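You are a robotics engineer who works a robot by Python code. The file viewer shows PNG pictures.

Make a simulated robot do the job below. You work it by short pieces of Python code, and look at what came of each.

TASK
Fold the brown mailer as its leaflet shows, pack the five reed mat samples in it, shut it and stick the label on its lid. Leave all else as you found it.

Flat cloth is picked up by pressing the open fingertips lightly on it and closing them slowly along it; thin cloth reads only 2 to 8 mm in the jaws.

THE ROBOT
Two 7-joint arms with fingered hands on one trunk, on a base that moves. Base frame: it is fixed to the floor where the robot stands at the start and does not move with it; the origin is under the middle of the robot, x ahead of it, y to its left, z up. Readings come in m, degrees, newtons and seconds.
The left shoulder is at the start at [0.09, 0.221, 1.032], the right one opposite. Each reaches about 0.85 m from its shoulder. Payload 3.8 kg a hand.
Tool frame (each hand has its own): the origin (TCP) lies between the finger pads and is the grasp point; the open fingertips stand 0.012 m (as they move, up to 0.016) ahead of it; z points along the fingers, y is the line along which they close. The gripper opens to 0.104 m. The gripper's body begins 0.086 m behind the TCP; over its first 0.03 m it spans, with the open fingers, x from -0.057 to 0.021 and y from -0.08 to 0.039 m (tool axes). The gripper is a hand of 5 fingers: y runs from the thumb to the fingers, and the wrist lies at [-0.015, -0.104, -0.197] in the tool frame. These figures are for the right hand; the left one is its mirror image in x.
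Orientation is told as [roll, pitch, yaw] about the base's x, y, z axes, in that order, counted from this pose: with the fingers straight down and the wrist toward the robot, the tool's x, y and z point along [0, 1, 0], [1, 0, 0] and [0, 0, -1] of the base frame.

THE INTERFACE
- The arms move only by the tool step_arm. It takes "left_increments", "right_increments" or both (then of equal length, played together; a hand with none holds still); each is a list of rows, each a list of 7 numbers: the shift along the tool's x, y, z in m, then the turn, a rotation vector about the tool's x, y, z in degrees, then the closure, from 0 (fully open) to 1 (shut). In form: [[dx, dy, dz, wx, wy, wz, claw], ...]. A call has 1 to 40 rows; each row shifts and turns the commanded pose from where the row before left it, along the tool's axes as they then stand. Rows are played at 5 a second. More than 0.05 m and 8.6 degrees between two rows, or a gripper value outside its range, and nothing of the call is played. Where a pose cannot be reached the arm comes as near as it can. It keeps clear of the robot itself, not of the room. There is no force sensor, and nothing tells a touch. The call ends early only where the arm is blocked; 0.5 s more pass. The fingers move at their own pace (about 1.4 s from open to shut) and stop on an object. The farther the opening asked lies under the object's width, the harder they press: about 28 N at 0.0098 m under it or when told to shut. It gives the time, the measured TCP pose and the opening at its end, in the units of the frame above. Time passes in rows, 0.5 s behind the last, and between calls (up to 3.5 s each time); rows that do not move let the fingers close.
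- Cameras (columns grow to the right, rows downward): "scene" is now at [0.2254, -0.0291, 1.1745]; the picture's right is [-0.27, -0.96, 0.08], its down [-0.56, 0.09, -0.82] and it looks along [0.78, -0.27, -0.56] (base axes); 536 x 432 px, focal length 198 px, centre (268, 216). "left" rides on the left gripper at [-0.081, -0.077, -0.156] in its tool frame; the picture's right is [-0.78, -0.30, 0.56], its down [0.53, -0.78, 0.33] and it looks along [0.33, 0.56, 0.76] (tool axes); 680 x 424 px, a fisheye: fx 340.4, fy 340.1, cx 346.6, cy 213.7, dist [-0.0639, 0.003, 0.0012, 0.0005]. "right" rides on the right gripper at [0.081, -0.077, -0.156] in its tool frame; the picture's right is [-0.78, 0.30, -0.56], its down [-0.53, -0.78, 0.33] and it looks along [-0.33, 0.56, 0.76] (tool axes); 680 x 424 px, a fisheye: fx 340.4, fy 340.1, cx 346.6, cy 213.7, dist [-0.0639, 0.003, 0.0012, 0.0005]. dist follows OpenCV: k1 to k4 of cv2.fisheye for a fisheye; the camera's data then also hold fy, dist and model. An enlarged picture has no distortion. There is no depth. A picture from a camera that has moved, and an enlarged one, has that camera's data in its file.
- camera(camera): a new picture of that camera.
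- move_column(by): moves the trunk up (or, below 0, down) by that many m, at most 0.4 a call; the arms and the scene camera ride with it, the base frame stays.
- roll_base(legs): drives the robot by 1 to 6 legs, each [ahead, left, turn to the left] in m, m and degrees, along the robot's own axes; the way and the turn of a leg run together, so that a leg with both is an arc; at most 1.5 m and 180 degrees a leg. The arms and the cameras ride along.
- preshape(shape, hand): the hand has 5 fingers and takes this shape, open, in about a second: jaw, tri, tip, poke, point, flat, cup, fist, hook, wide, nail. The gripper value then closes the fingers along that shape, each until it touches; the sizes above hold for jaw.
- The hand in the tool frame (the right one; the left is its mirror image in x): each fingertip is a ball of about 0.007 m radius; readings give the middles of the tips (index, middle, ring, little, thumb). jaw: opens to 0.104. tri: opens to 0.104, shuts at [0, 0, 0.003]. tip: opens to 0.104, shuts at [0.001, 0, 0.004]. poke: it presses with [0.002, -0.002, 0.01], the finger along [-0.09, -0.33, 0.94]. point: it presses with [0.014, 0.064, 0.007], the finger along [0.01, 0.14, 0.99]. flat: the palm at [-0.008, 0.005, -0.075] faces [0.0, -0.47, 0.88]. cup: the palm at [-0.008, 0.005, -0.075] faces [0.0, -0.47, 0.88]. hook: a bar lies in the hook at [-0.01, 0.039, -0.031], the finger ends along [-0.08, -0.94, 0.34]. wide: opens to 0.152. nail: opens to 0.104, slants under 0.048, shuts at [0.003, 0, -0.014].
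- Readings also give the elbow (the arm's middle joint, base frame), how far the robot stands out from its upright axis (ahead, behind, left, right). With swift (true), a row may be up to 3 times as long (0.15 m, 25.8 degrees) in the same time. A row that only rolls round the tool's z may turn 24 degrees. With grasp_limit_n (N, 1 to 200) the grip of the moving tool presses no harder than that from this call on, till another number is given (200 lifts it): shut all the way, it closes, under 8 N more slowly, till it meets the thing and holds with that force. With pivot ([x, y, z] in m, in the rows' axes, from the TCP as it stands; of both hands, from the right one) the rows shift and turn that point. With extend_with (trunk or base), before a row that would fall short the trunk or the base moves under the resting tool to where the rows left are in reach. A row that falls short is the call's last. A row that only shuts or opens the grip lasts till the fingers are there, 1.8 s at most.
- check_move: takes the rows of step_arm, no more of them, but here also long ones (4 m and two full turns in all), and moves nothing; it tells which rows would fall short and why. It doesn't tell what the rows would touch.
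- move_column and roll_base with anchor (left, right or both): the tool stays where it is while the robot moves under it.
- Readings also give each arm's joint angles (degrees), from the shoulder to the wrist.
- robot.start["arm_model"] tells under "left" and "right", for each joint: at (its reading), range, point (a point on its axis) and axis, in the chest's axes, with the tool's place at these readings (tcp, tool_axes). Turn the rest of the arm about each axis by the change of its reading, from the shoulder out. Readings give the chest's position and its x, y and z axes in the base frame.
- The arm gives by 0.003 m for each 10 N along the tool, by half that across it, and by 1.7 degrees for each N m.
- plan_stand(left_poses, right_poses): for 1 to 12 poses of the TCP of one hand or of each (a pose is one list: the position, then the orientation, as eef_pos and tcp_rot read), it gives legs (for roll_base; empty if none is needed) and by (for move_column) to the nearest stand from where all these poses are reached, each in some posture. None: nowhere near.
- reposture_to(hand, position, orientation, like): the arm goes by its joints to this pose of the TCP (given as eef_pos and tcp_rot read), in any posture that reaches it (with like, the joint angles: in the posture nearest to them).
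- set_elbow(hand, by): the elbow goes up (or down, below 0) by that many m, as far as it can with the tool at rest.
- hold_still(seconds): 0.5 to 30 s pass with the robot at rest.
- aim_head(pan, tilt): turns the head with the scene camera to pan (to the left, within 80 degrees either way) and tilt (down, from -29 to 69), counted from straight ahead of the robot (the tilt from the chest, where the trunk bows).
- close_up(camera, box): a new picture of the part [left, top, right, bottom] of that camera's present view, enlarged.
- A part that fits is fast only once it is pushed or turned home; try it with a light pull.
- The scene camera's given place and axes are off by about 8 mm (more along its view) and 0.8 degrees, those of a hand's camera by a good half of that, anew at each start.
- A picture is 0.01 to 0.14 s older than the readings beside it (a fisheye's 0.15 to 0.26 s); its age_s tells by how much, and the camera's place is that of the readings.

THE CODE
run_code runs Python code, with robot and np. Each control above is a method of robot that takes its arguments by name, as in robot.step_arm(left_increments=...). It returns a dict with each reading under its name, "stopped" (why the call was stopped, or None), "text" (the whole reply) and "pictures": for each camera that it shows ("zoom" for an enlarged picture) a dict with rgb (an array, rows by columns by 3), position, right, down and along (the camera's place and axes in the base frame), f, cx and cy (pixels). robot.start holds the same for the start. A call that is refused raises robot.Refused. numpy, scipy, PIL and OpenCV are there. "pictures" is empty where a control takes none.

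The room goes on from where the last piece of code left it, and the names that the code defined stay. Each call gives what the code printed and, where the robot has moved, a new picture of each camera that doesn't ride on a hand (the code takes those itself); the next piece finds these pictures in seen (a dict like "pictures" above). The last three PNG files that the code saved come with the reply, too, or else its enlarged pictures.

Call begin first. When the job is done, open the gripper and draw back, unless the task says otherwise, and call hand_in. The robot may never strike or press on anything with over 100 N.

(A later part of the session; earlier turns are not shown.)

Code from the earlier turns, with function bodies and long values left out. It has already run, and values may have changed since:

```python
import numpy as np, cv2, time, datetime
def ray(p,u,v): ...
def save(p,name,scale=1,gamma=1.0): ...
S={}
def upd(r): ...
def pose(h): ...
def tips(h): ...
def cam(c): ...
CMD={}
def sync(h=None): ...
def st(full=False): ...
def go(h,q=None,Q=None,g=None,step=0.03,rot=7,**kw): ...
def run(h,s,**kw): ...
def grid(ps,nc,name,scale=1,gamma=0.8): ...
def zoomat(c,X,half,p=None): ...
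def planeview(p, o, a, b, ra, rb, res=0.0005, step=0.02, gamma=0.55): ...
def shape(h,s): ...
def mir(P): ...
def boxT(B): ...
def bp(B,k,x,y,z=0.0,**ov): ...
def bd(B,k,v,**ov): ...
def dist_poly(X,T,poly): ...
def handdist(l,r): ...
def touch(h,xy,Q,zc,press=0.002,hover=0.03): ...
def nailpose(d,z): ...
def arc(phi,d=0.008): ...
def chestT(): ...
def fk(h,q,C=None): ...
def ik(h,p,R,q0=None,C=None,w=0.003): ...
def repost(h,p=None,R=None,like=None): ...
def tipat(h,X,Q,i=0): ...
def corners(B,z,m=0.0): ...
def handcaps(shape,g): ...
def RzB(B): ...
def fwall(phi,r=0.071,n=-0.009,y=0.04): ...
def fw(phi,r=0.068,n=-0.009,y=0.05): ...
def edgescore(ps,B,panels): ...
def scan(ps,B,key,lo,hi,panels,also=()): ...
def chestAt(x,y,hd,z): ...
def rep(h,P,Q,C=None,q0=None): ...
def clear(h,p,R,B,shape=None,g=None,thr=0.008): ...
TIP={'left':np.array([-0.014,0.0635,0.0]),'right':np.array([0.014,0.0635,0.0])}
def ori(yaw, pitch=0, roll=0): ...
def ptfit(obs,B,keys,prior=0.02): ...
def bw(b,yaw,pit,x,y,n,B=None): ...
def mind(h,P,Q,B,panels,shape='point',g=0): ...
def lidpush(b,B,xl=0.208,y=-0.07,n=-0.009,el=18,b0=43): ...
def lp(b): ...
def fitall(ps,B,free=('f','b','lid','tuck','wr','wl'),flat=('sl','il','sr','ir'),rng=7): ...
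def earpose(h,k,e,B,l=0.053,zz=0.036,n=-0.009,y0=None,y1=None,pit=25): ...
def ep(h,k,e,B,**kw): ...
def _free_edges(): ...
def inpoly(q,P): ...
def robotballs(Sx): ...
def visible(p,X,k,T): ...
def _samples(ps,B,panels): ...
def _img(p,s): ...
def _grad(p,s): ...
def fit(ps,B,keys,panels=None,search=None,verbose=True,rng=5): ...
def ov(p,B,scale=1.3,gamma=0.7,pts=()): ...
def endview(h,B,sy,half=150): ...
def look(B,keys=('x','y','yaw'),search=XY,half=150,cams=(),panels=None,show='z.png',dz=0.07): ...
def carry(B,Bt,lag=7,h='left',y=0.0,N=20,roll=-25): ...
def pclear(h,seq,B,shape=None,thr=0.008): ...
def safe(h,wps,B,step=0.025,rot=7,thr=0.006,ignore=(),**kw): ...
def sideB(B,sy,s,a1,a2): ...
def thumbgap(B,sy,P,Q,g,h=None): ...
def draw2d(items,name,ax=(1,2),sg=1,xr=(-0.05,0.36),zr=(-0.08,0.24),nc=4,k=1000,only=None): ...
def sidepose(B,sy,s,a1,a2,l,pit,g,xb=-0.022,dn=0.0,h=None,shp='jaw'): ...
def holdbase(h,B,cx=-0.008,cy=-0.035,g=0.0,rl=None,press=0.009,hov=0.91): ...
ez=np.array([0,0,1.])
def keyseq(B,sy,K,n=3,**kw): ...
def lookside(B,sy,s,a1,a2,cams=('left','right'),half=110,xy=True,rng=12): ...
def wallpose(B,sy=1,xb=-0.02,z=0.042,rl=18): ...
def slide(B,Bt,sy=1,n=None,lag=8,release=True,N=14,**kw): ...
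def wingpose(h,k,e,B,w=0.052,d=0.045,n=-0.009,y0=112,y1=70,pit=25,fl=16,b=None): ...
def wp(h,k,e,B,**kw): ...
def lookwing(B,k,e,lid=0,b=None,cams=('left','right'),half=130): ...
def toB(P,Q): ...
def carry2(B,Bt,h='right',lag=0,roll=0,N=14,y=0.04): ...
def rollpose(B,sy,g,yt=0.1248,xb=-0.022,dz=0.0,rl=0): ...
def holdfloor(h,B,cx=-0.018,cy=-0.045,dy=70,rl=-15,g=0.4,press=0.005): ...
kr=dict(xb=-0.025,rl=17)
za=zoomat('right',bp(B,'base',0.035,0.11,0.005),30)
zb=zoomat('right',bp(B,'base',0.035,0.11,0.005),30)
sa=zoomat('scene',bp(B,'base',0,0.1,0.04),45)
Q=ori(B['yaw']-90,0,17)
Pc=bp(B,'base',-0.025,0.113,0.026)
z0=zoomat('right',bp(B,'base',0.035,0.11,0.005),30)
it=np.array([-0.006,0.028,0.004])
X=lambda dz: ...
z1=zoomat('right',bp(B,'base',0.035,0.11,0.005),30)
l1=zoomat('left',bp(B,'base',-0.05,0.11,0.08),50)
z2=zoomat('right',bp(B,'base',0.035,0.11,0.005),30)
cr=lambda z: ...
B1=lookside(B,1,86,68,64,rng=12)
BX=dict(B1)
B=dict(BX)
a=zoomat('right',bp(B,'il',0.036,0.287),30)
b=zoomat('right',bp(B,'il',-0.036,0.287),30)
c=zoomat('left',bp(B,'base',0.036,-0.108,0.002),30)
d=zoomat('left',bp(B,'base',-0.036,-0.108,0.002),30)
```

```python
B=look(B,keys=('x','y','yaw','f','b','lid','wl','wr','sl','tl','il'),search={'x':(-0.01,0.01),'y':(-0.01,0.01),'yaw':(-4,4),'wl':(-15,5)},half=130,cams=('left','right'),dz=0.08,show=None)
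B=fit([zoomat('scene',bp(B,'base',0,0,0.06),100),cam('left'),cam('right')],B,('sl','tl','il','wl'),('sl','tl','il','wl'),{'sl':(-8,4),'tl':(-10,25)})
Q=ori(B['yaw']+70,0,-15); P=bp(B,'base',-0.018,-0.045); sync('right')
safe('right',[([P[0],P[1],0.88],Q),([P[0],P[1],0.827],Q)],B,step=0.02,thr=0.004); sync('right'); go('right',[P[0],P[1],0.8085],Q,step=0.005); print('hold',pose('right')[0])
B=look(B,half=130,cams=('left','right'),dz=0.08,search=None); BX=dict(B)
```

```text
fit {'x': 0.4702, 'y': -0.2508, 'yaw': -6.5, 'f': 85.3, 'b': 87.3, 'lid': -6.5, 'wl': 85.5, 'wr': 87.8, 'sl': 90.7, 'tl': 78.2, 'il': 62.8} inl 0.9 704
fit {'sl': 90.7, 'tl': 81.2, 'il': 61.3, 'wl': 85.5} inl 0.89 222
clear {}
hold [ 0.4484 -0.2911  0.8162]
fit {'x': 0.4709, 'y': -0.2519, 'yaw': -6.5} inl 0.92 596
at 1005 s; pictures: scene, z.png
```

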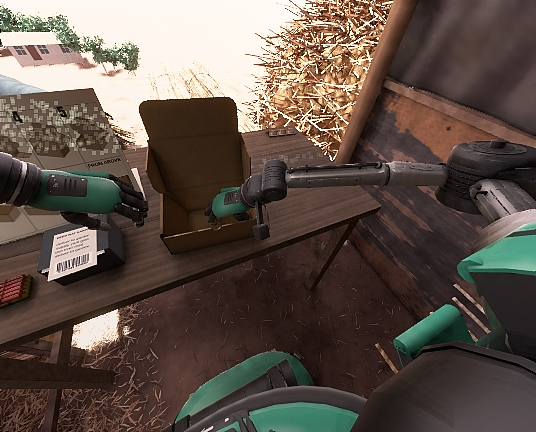

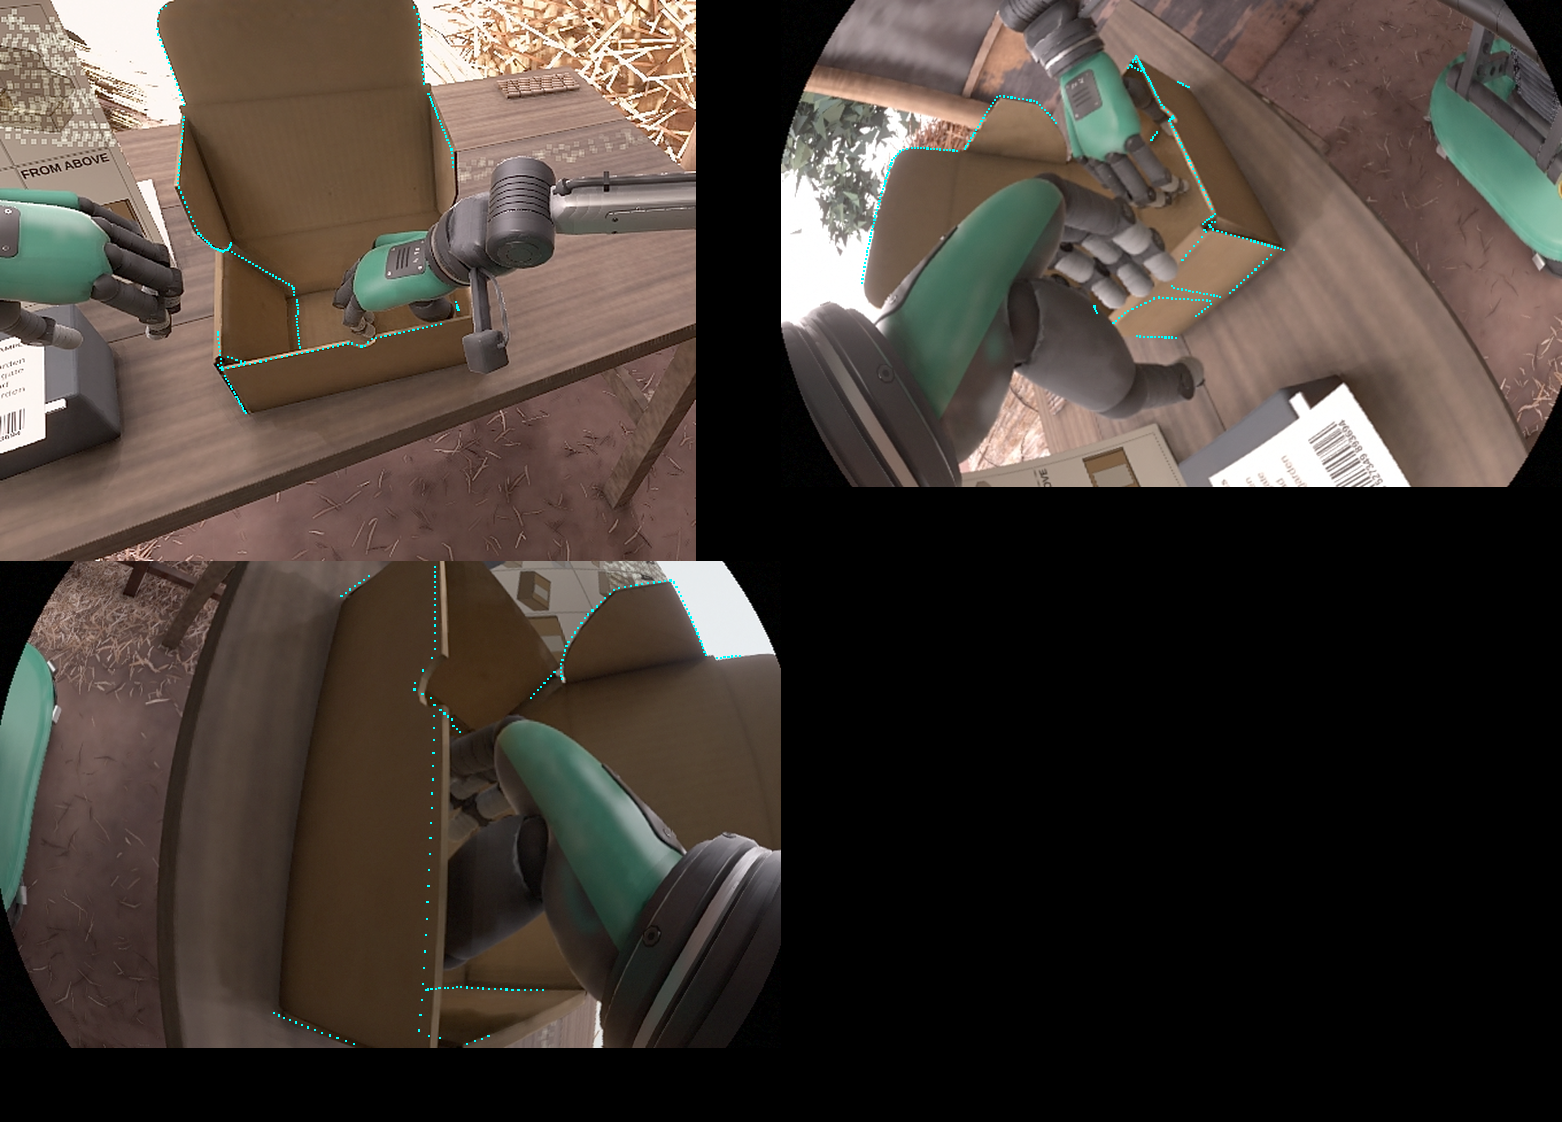

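```python
kr=dict(xb=-0.028,rl=17); sync('left')
safe('left',[rollpose(B,1,0.55,0.19,xb=-0.05,dz=0.075,rl=17),rollpose(B,1,0.55,0.134,xb=-0.047,dz=0.066,rl=17),rollpose(B,1,0.55,0.134,dz=0.062,**kr)],B); sync('left')
safe('left',[rollpose(B,1,0.55,0.133,dz=0.005,**kr)],B,step=0.012,thr=0.001); sync('left')
sq=[rollpose(B,1,0.55,yt,dz=dz,**kr) for yt,dz in((0.131,0.003),(0.128,0.001),(0.1255,0),(0.1248,0))]
for g,dz in zip((0.585,0.62,0.655,0.69,0.725,0.76,0.795,0.83,0.865,0.90,0.935,1.0),(-0.001,-0.002,-0.003,-0.004,-0.005,-0.005,-0.005,-0.005,-0.005,-0.005,-0.005,-0.005)): sq+= [rollpose(B,1,g,0.1245,dz=dz,**kr)]*2
run('left',sq,grasp_limit_n=26); upd(robot.hold_still(seconds=1.0))
print(S['left_grip_width'],np.round(np.array(S['left_fingertips'])*1000).tolist(),pose('left')[0]-CMD['left'][0])
def tabview(): 
    z=zoomat('right',bp(B,'base',0.035,0.11,0.005),30); return cv2.resize(np.asarray(z['rgb'])[230:610,120:530],None,fx=1.5,fy=1.5,interpolation=cv2.INTER_CUBIC)
v=[tabview()]
if S['left_grip_width']<0.014:
    run('left',[rollpose(B,1,1.0,0.1245,dz=dz,**kr) for dz in np.arange(-0.006,-0.0141,-0.001)]); print(S['left_grip_width'],pose('left')[0]-CMD['left'][0]); v.append(tabview())
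grid(v,2,'z2.png',1,0.55)
```

```text
clear {}
clear {'efl': (7, (0, -31, 3), 2), 'sl': (8, (0, -31, 3), 2), 'tl': (9, (0, -31, 3), 1), 'wl': (9, (44, 11, -87), 4), 'il': (5, (-6, 30, 4), 4)}
0.0092 [[-5.0, 10.0, 3.0], [11.0, 11.0, 4.0], [27.0, 12.0, 0.0], [43.0, 11.0, -12.0], [0.0, -8.0, 1.0]] [ 0.0018 -0.0001  0.0037]
0.0098 [ 0.0015 -0.0013  0.012 ]
at 1019 s; pictures: scene, z2.png
```

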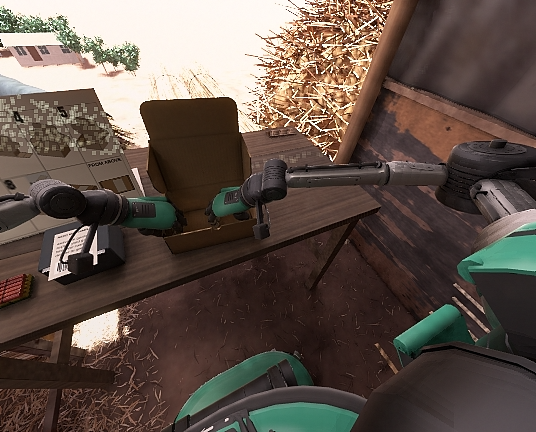

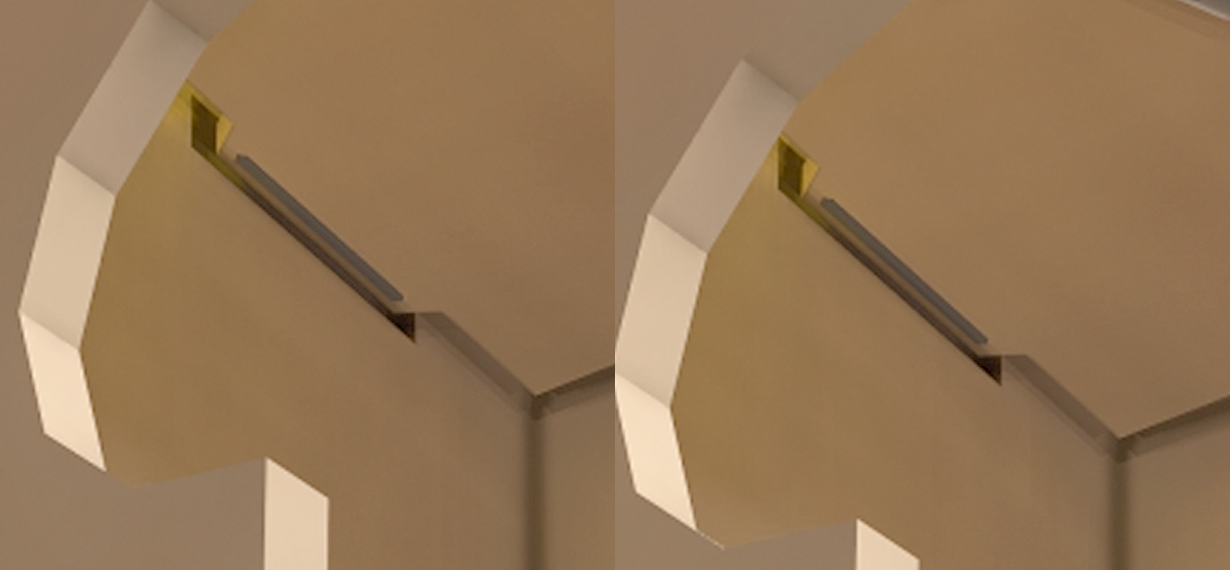

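```python
v=[]; dz=-0.010
for N in(14,8,5):
    sync('left'); p,R=CMD['left']
    run('left',[(p-ez*d,R,1.0) for d in(0.002,0.003,0.004,0.004,0.005,0.005)],grasp_limit_n=N)
    print(N,S['left_grip_width'],pose('left')[0],pose('left')[0]-CMD['left'][0],np.round(np.array(S['left_fingertips'])[[0,1,4]]*1000).tolist()); v.append(tabview())
grid(v,3,'z2.png',1,0.55)
```

```text
14 0.0116 [ 0.4574 -0.1369  0.8267] [ 0.0009  0.0012 -0.0017] [[-5.0, 10.0, 3.0], [11.0, 11.0, 3.0], [1.0, -10.0, 1.0]]
8 0.01 [ 0.4573 -0.1378  0.8174] [-0.0001 -0.0009 -0.0043] [[-6.0, 11.0, 3.0], [11.0, 11.0, 3.0], [1.0, -9.0, 2.0]]
5 0.012 [ 0.4571 -0.1391  0.816 ] [-0.0002 -0.0013  0.0036] [[-6.0, 11.0, 2.0], [10.0, 11.0, 3.0], [1.0, -12.0, 2.0]]
at 1023 s; pictures: scene, z2.png
```

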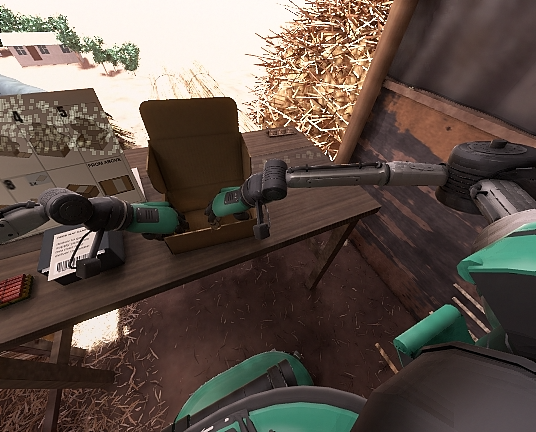

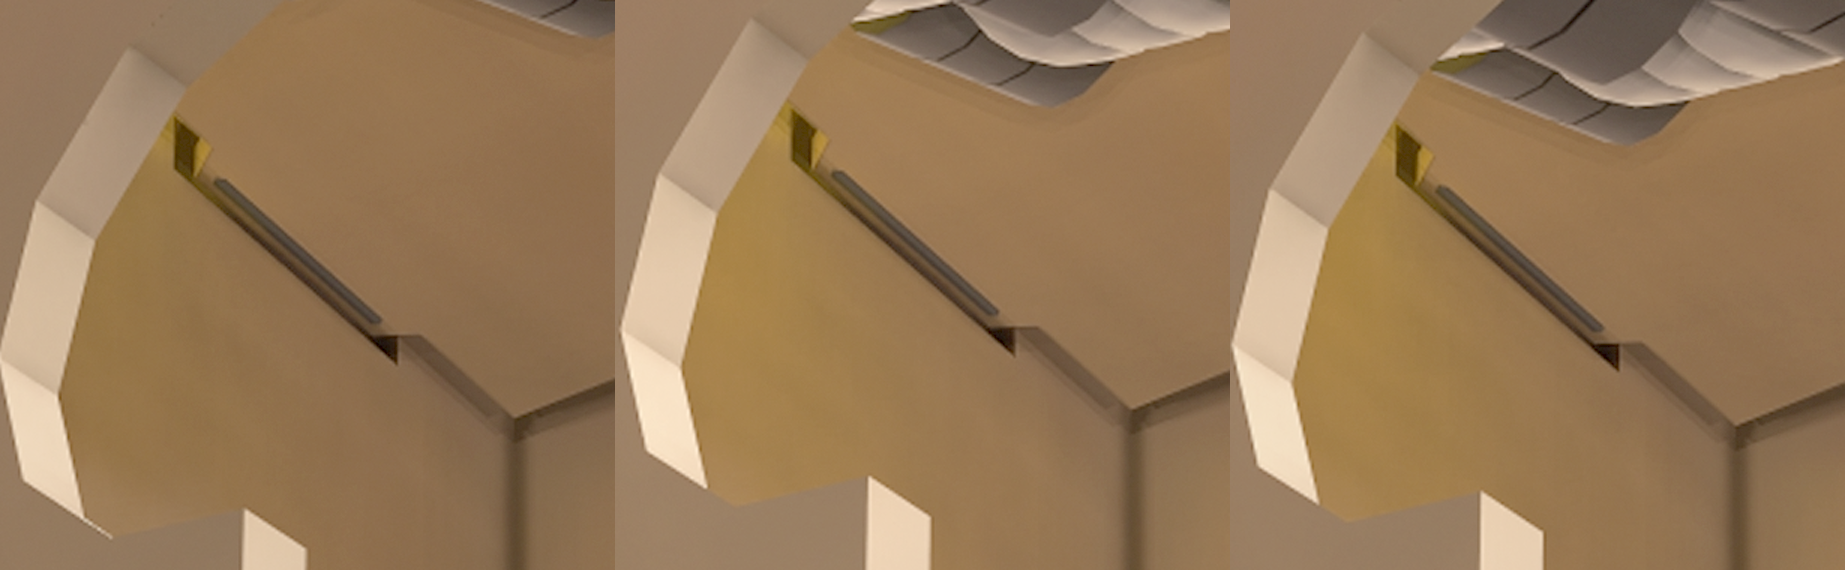

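```python
sync('left'); p,R=CMD['left']; ey=bd(B,'base',[0,1,0])
run('left',[(p-ey*d,R,g) for d,g in((0,0.9),(0.001,0.86),(0.001,0.86),(0.003,0.82),(0.003,0.82),(0.005,0.78),(0.005,0.78))],grasp_limit_n=20); upd(robot.hold_still(seconds=0.5))
v=[tabview()]
go('left',p-ey*0.003+ez*0.02,R,0.62,step=0.004); v.append(tabview())
la=zoomat('left',bp(B,'base',-0.066,0.112,0.08),25); sa=zoomat('scene',bp(B,'base',-0.066,0.112,0.08),45)
grid(v+[la,sa],2,'z2.png',1,0.55); st()
```

```text
left: p=[ 0.4545 -0.1393  0.8257] rpy=[ 17.1  -0.1 -96.7] w=0.0401 jaw elb=[0.236 0.233 1.078] q=[87.4, 45.3, -93.1, 103.2, 94.4, -42.5, -50.9] err=[ -2.3   2.8 -10.3]mm 0.6deg
right: p=[ 0.4489 -0.2914  0.8151] rpy=[-15.1  -1.2  63.6] w=0.0649 jaw elb=[ 0.184 -0.629  1.084] q=[86.4, 58.9, -96.0, 116.7, 61.2, -39.1, -0.8] err=[1.6 2.1 6.6]mm 1.2deg
base [-0.0455 -0.1742 -0.3   ] chest [-0.0282 -0.1742  1.1332] t 1027.4
at 1027 s; pictures: scene, z2.png
```

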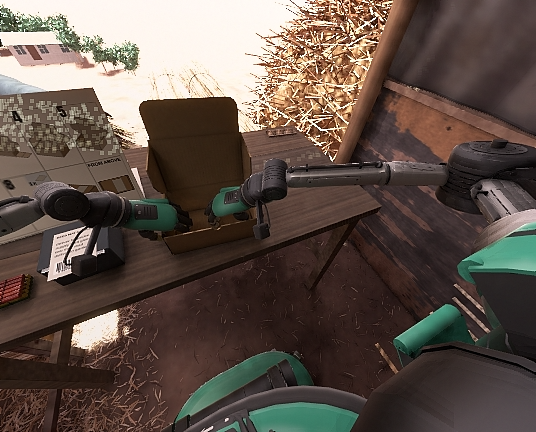

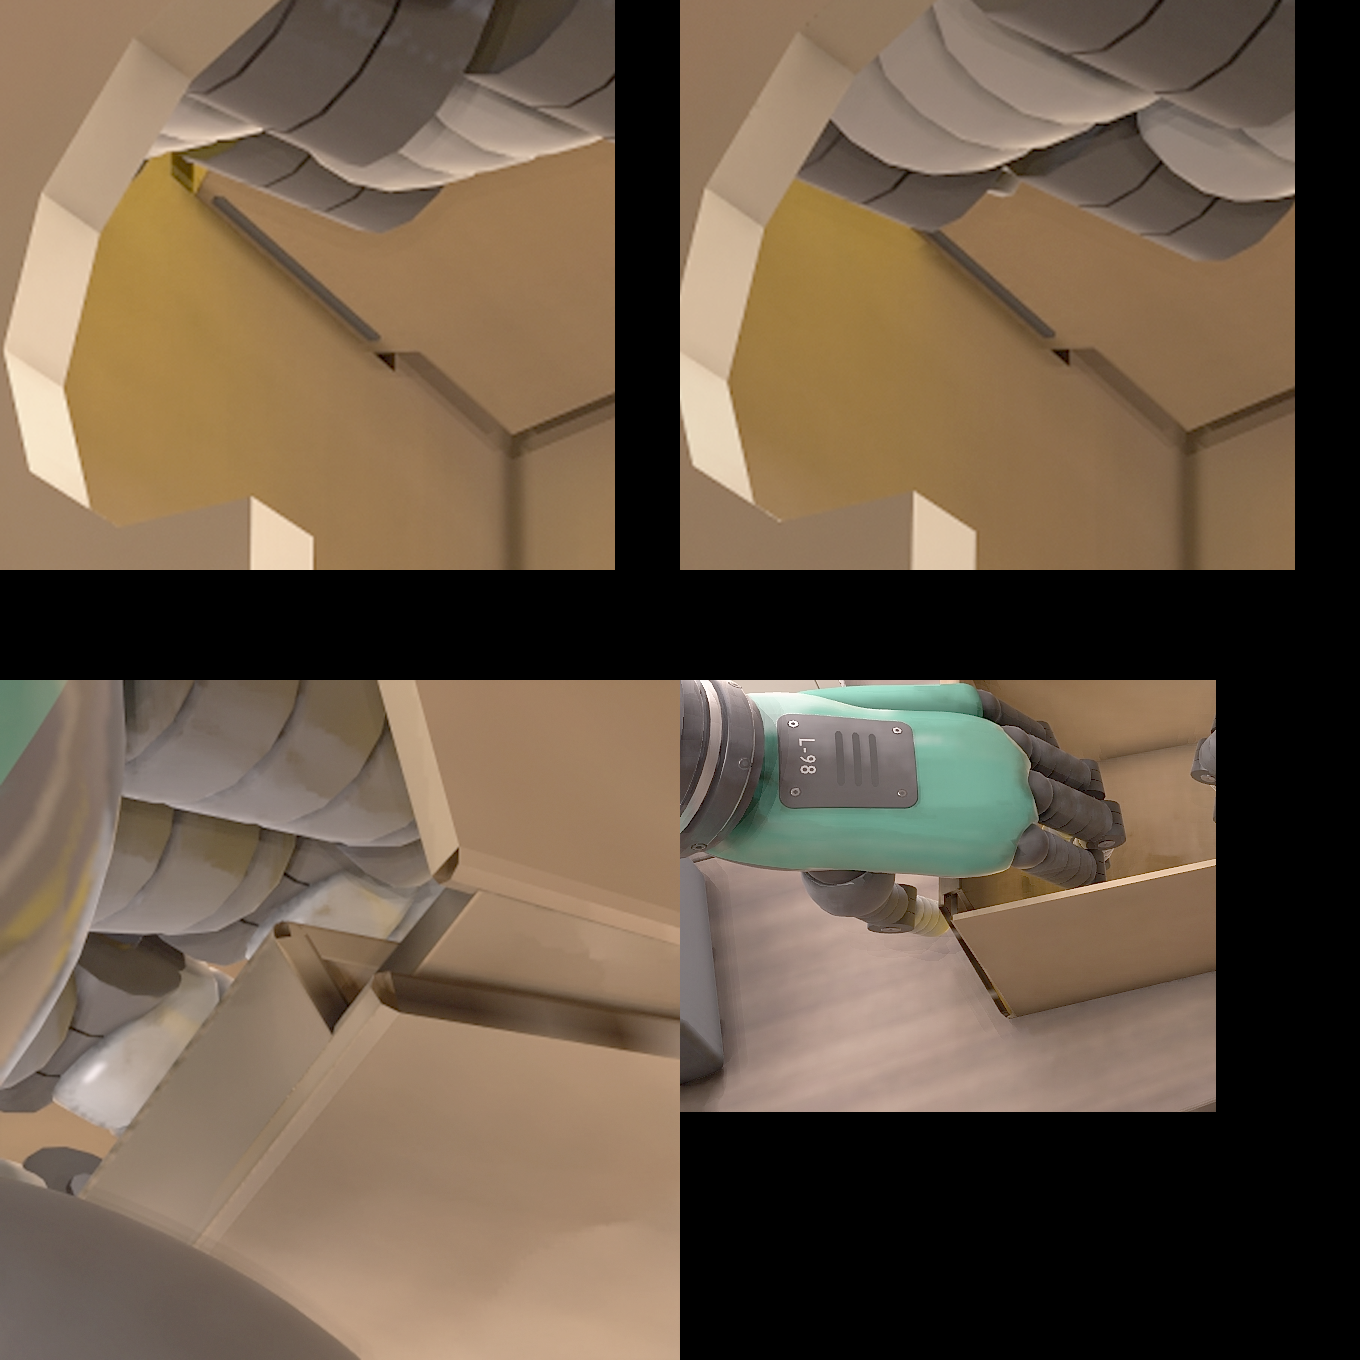

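```python
def onplane(p,u,v,o,n):
    a,d=ray(p,u,v); return a+d*((o-a)@n)/(d@n)
T=boxT(B)['base']; tb=lambda X:(X-T[:3,3])@T[:3,:3]
for nm,(u,v),x in(('strip outer top',(333,1032-680),-0.066),('strip inner top',(275,930-680),-0.066),('strip inner under',(292,935-680),-0.066),('inner wall edge',(395,943-680),-0.0655),('outer wall corner',(378,975-680),-0.0705),('outer wall outer corner',(395,1010-680),-0.0705),('outer edge low',(680,1057-680),-0.0705)):
    print(nm,np.round(tb(onplane(la,u,v,bp(B,'base',x,0,0),T[:3,0]))*1000,1))
print(np.round(tb(la['position'])*1000))
save(planeview(la,bp(B,'base',-0.066,0,0),-T[:3,1],-T[:3,2],(-0.128,-0.095),(-0.095,-0.06),res=0.00004,step=0.002,gamma=0.55),'z2.png')
```

```text
strip outer top [-66.  112.9  80.9]
strip inner top [-66.  106.7  82.9]
strip inner under [-66.  106.8  82. ]
inner wall edge [-65.5 105.6  75.5]
outer wall corner [-70.5 112.6  80.7]
outer wall outer corner [-70.5 114.7  80.2]
outer edge low [-70.5 114.7  62.9]
[-153.  188.  141.]
at 1027 s; pictures: z2.png
```

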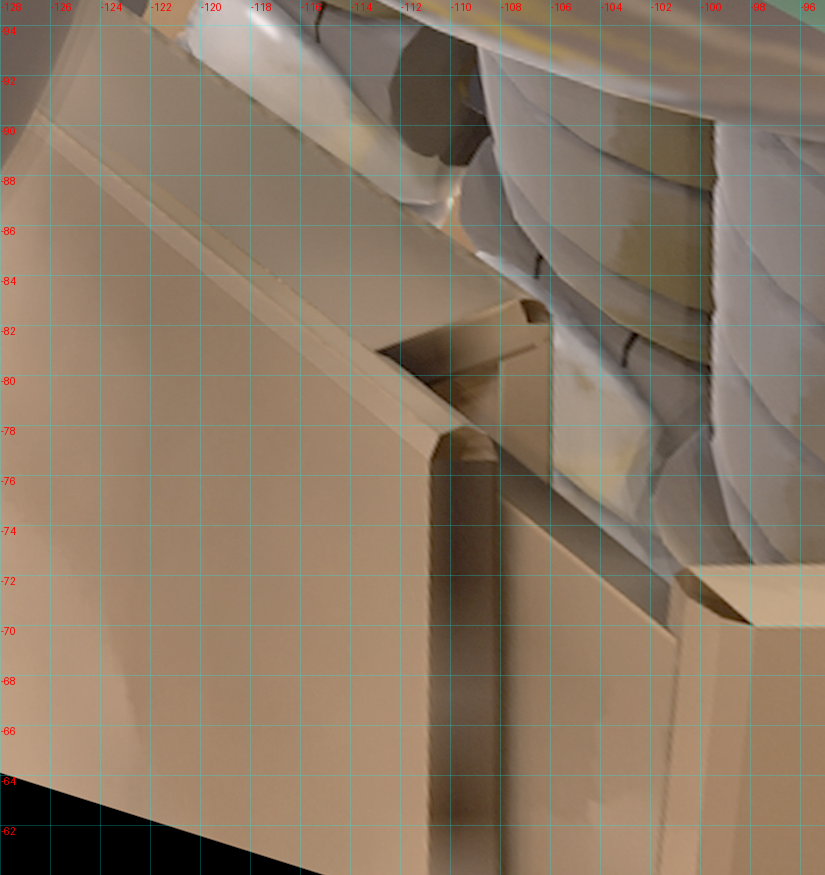

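```python
Bl={**B,'sl':91,'tl':72,'il':107}
for dy,pit,rl,xb,zt in((75,15,-10,0.0,0.025),(70,15,-5,0.015,0.028),(80,12,-15,0.0,0.025),(65,18,0,0.02,0.03),(90,10,-20,0.01,0.025)):
    Q=ori(B['yaw']+dy,pit,rl); Pr=bp(B,'base',xb,0.1015,zt)-Q@TIP['right']
    Ql=ori(B['yaw']-90,8,5); Pl=bp(B,'base',-0.045,0.1085,0.091)-Ql@TIP['left']
    print(dy,pit,rl,clear('right',Pr,Q,Bl,'point',0,0.015),round(handdist((Pl,Ql,'point',0),(Pr,Q,'point',0)),3)); rep('right',Pr,Q,None,S['right_joint angles'])
print(clear('left',Pl,Ql,Bl,'point',0,0.02))
```

```text
75 15 -10 {'wr': (9, (-15, -104, -197)), 'ebl': (6, (14, 64, 0)), 'efl': (10, (14, 64, 0)), 'sl': (6, (14, 64, 0)), 'il': (-2, (14, 64, 0))} 0.033
right [ 0.475 -0.214  0.813] [ 79  50 -90 105  81 -26 -23]  0.0 elb [ 0.21 -0.6   1.05] wr [ 0.41 -0.35  0.98]
70 15 -5 {'b': (7, (-46, 30, -32)), 'lid': (12, (-46, 30, -58)), 'wr': (0, (-15, -104, -197)), 'ebl': (4, (14, 64, 0)), 'sl': (6, (14, 64, 0)), 'il': (-2, (14, 64, 0))} 0.044
right [ 0.484 -0.214  0.814] [ 79  49 -89 103  81 -27 -16]  0.0 elb [ 0.21 -0.6   1.05] wr [ 0.42 -0.35  0.98]
80 12 -15 {'wr': (7, (-15, -104, -197)), 'ebl': (6, (14, 64, 0)), 'efl': (10, (14, 65, -14)), 'sl': (6, (14, 64, 0)), 'il': (-2, (14, 64, 0))} 0.03
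right [ 0.481 -0.215  0.817] [ 80  49 -90 104  81 -29 -28]  0.0 elb [ 0.21 -0.6   1.06] wr [ 0.41 -0.34  0.99]
65 18 0 {'b': (5, (-46, 30, -32)), 'lid': (11, (-46, 30, -65)), 'wr': (2, (-15, -104, -197)), 'ebl': (4, (14, 64, 0)), 'sl': (6, (14, 64, 0)), 'il': (-2, (14, 64, 0))} 0.05
right [ 0.483 -0.212  0.812] [ 77  50 -89 103  80 -23 -10]  0.0 elb [ 0.2  -0.6   1.05] wr [ 0.41 -0.36  0.97]
90 10 -20 {'b': (5, (-46, 30, -32)), 'lid': (9, (-46, 30, -39)), 'wr': (-20, (-15, -104, -197)), 'ebl': (4, (14, 64, 0)), 'efl': (14, (14, 65, -14)), 'sl': (6, (14, 64, 0)), 'il': (-2, (14, 64, 0))} 0.038
right [ 0.502 -0.216  0.821] [ 76  46 -83  98  92 -35 -51]  0.0 elb [ 0.22 -0.58  1.04] wr [ 0.44 -0.35  0.99]
{'efl': (5, (-14, 64, 0)), 'sl': (3, (-14, 64, 0)), 'tl': (-1, (-14, 64, 0)), 'il': (-1, (-14, 64, 0))}
at 1027 s; pictures: none, as the robot has not moved
```

```python
sync(); p,R=CMD['left']
go('left',p+ez*0.05+bd(B,'base',[-0.004,0,0]),R,step=0.015); go('left',p+ez*0.095+bd(B,'base',[-0.014,0,0]),R,step=0.015); go('left',p+ez*0.10+bd(B,'base',[-0.025,0.075,0]),ori(B['yaw']-90,8,5))
go('right',pose('right')[0]+[0,0,0.012],step=0.004); go('right',pose('right')[0]+[0,0,0.10]+bd(B,'base',[-0.01,0.03,0]),step=0.025)
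shape('left','point'); shape('right','point'); sync()
Bl=look(Bl,keys=('x','y','yaw'),half=130,cams=('left','right'),dz=0.08,search=None,show=None); B={**B,**{k:Bl[k] for k in('x','y','yaw')}}
Qr=ori(B['yaw']+68,14,-8); XR=lambda y,z=0.025:bp(B,'base',0.005,y,z)-Qr@TIP['right']
Ql=ori(B['yaw']-90,8,5); XL=lambda dz,y=0.1085:bp(B,'base',-0.045,y,0.091+dz)-Ql@TIP['left']
safe('right',[(XR(0.075,0.11),Qr),(XR(0.085,0.03),Qr)],Bl,thr=0.004); sync('right'); go('right',XR(0.093),Qr)
safe('left',[(XL(0.015),Ql)],Bl); sync('left'); go('left',XL(0.007),Ql); print(tb(tips('left')[0]),tb(tips('right')[0]))
T=boxT(B)['base']
a=zoomat('right',bp(B,'base',0.035,0.11,0.005),40); b=zoomat('left',bp(B,'base',-0.05,0.11,0.085),45); c=zoomat('scene',bp(B,'base',-0.03,0.1,0.06),45)
grid([a,b,c],2,'z2.png',1,0.55)
```

```text
fit {'x': 0.4702, 'y': -0.253, 'yaw': -6.3} inl 0.9 722
clear {}
clear {}
[-0.0458  0.1062  0.0999] [0.005  0.0928 0.0249]
at 1042 s; pictures: scene, z2.png
```

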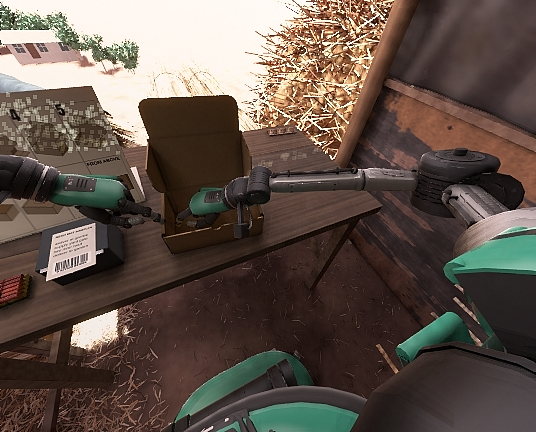

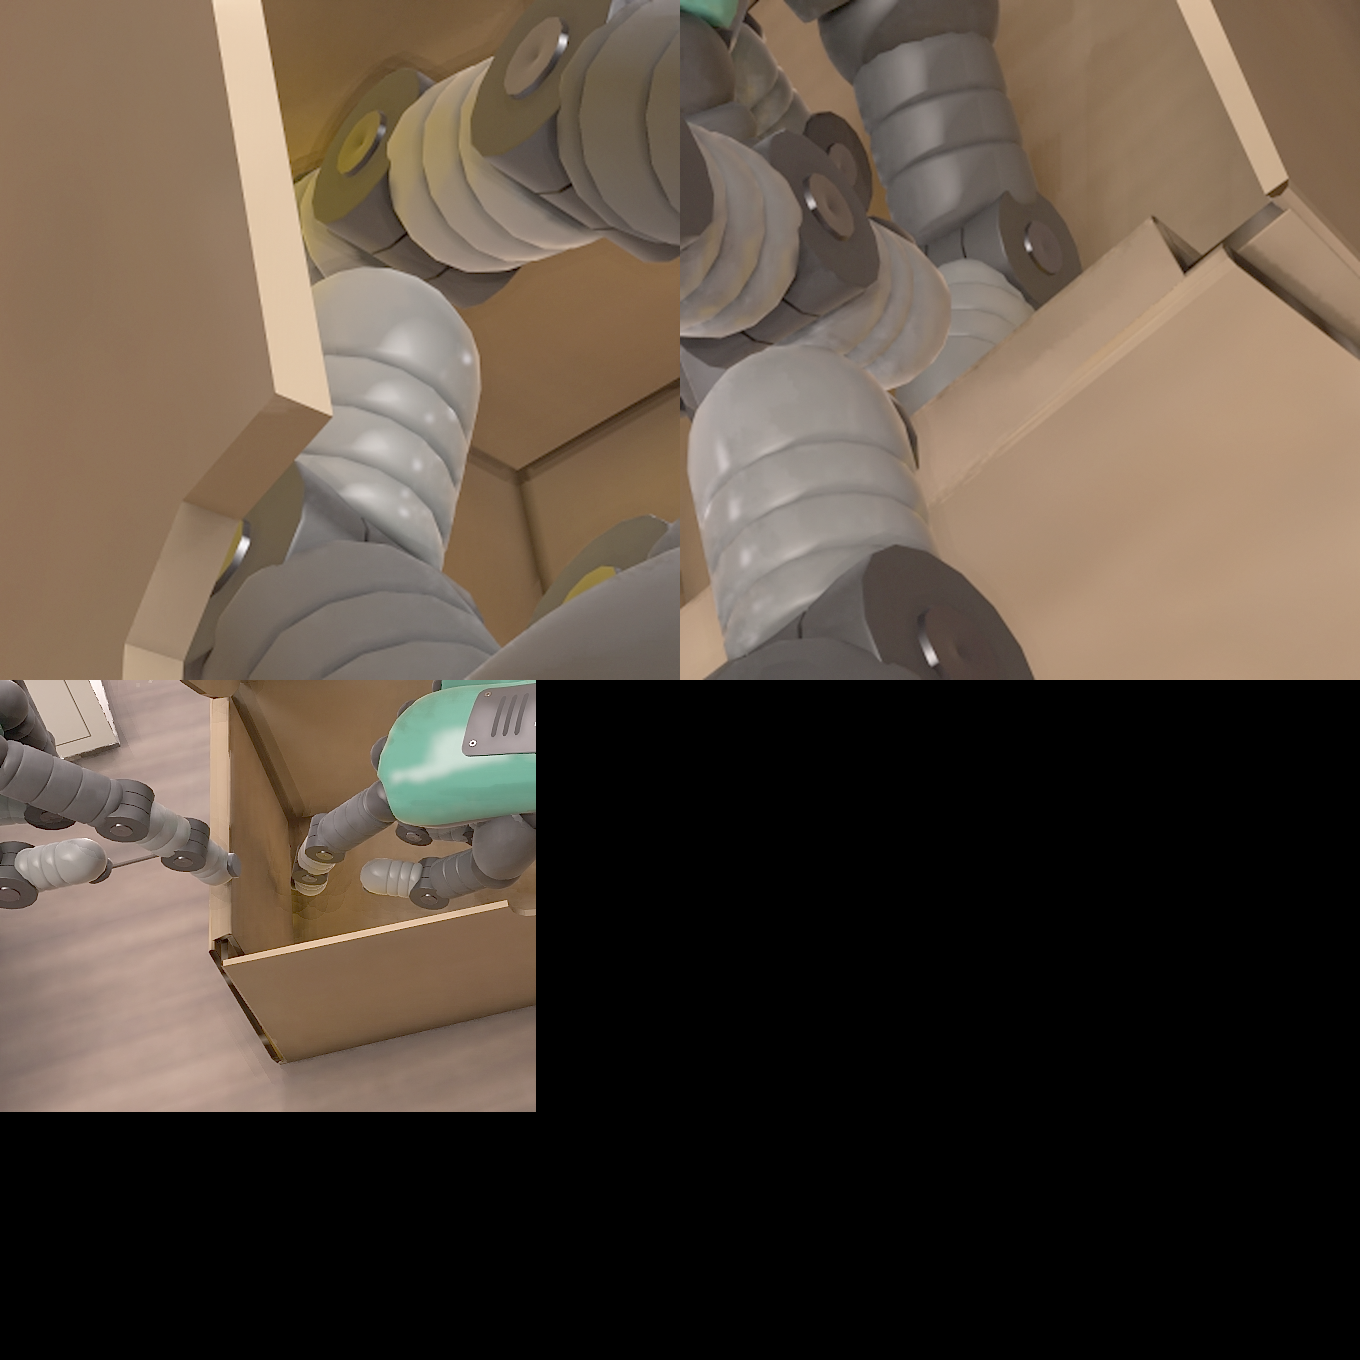

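```python
def stripview(h='left',sy=1):
    z=zoomat(h,bp(B,'base',-0.066,0.111*sy,0.081),25); T=boxT(B)['base']
    return planeview(z,bp(B,'base',-0.066,0,0),-T[:3,1]*sy,-T[:3,2],(-0.124,-0.098),(-0.094,-0.068),res=0.00007,step=0.002,gamma=0.55)
def cornerview():
    z=zoomat('right',bp(B,'base',0.06,0.108,0.003),25); return cv2.resize(np.asarray(z['rgb'])[140:540,140:540],(372,372))
v=[stripview()]; w=[cornerview()]
go('left',XL(-0.006),Ql,step=0.002); print('L',tb(tips('left')[0]),pose('left')[0]-CMD['left'][0]); v.append(stripview()); w.append(cornerview())
for y in(0.099,0.1005,0.102,0.1035):
    go('right',XR(y),Qr,step=0.002); print('R',y,tb(tips('right')[0]),'L',tb(tips('left')[0]))
    if y>0.1: v.append(stripview()); w.append(cornerview())
grid(v+w,5,'z2.png',1,0.75)
```

```text
L [-0.0437  0.1097  0.0915] [0.0002 0.0006 0.004 ]
R 0.099 [0.0059 0.0982 0.0259] L [-0.0453  0.1085  0.0906]
R 0.1005 [0.0033 0.1003 0.0255] L [-0.0456  0.1091  0.091 ]
R 0.102 [0.0029 0.1028 0.0245] L [-0.0456  0.1103  0.0899]
R 0.1035 [0.0037 0.1033 0.0258] L [-0.0455  0.1106  0.0899]
at 1047 s; pictures: scene, z2.png
```

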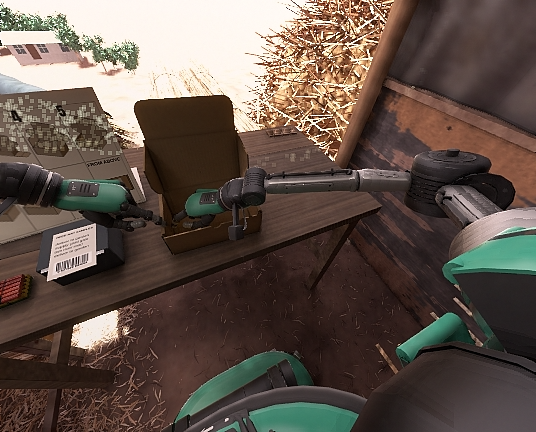

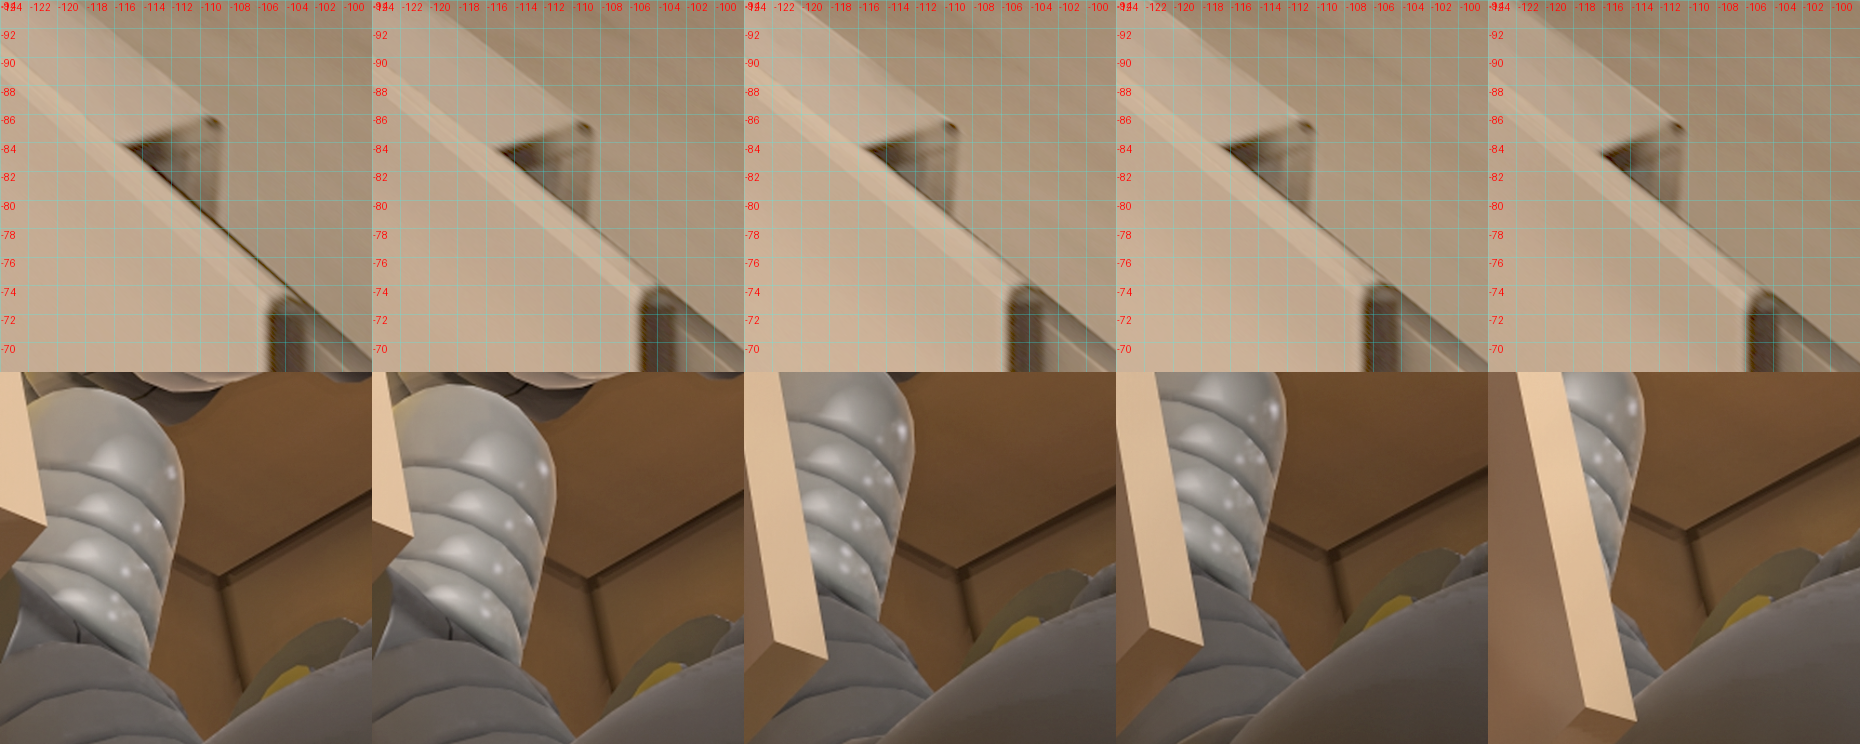

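```python
go('right',XR(0.1022),Qr)
v=[stripview()]; w=[cornerview()]
for dz in(-0.010,-0.014):
    go('left',XL(dz,0.1078),Ql,step=0.001); print('L',tb(tips('left')[0]),pose('left')[0]-CMD['left'][0],'R',tb(tips('right')[0])); v.append(stripview()); w.append(cornerview())
grid(v+w,3,'z2.png',1.3,0.75)
B1=look(B,keys=('x','y','yaw','f','b','lid'),half=100,cams=('left',),dz=0.06,search=None)
```

```text
L [-0.0463  0.1111  0.0818] [-0.0008  0.0009  0.0018] R [0.0035 0.1037 0.0258]
L [-0.0443  0.1091  0.0797] [ 0.0006 -0.0001  0.0021] R [0.0036 0.1029 0.0245]
fit {'x': 0.469, 'y': -0.2507, 'yaw': -5.6, 'f': 86.5, 'b': 84.8, 'lid': -2.5} inl 0.9 295
at 1050 s; pictures: scene, z2.png, z.png
```

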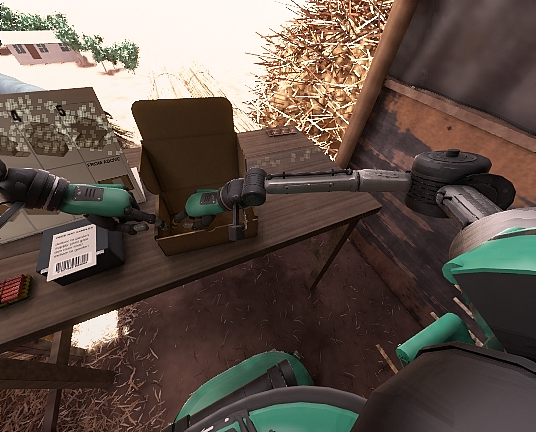

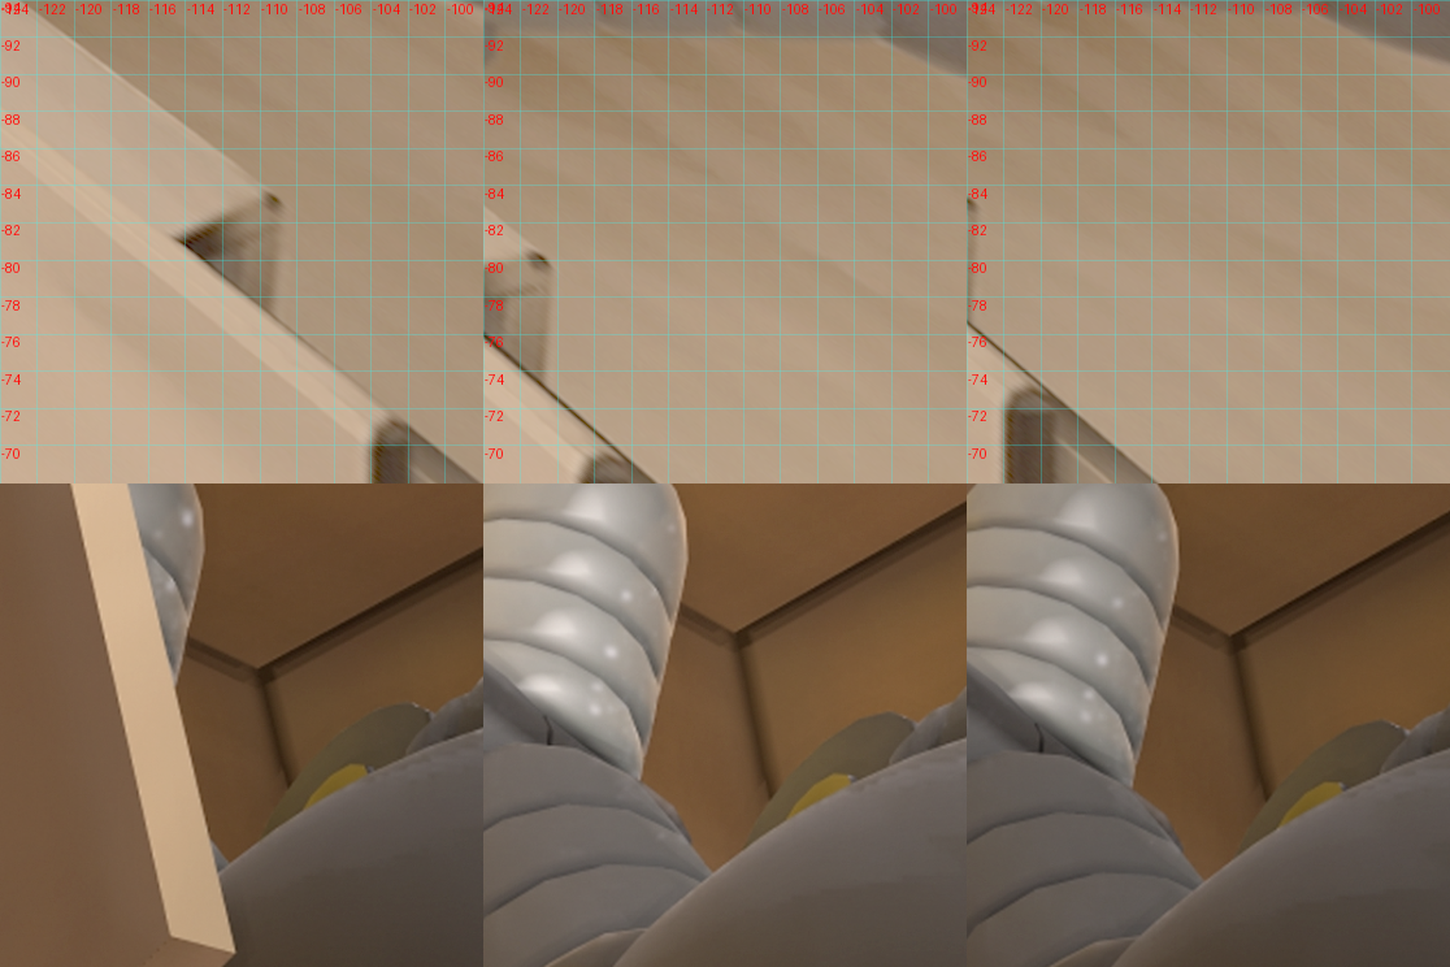

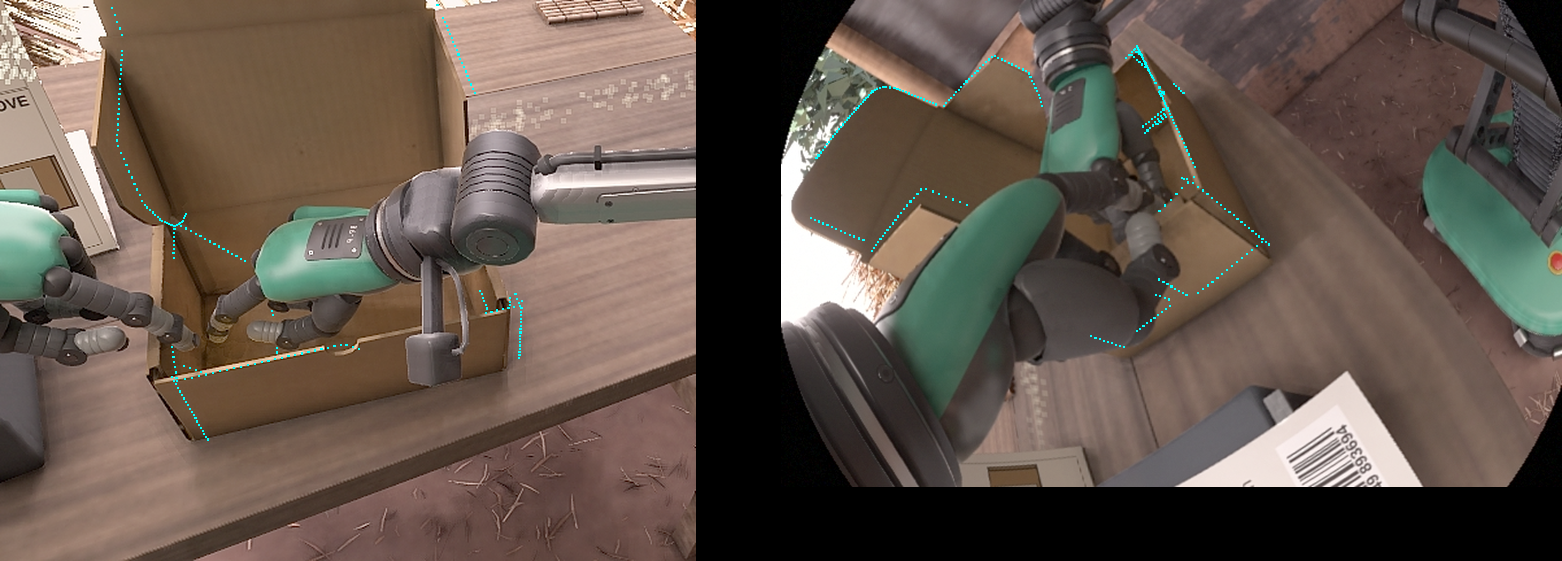

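```python
ey=bd(B,'base',[0,1,0])
go('left',CMD['left'][0]-ey*0.008,step=0.004); go('left',CMD['left'][0]+ez*0.035,step=0.01); go('left',CMD['left'][0]+ey*0.02+bd(B,'base',[-0.004,0,0]))
Bl=look({**Bl,'y':Bl['y']+0.012},keys=('x','y','yaw','f','b','lid','wl'),half=130,cams=('left','right'),dz=0.08,search={'x':(-0.01,0.01),'y':(-0.01,0.01),'yaw':(-6,6)}); B=dict(Bl)
T=boxT(B)['base']; print('L',tb(tips('left')[0]),'R',tb(tips('right')[0]))
grid([stripview(),cornerview()],2,'z2.png',1.3,0.75)
```

```text
fit {'x': 0.4704, 'y': -0.2392, 'yaw': -7.3, 'f': 84.7, 'b': 86.2, 'lid': -4.3, 'wl': 84.0} inl 0.93 563
L [-0.0517  0.1105  0.1148] R [0.0032 0.0897 0.0248]
at 1053 s; pictures: scene, z.png, z2.png
```

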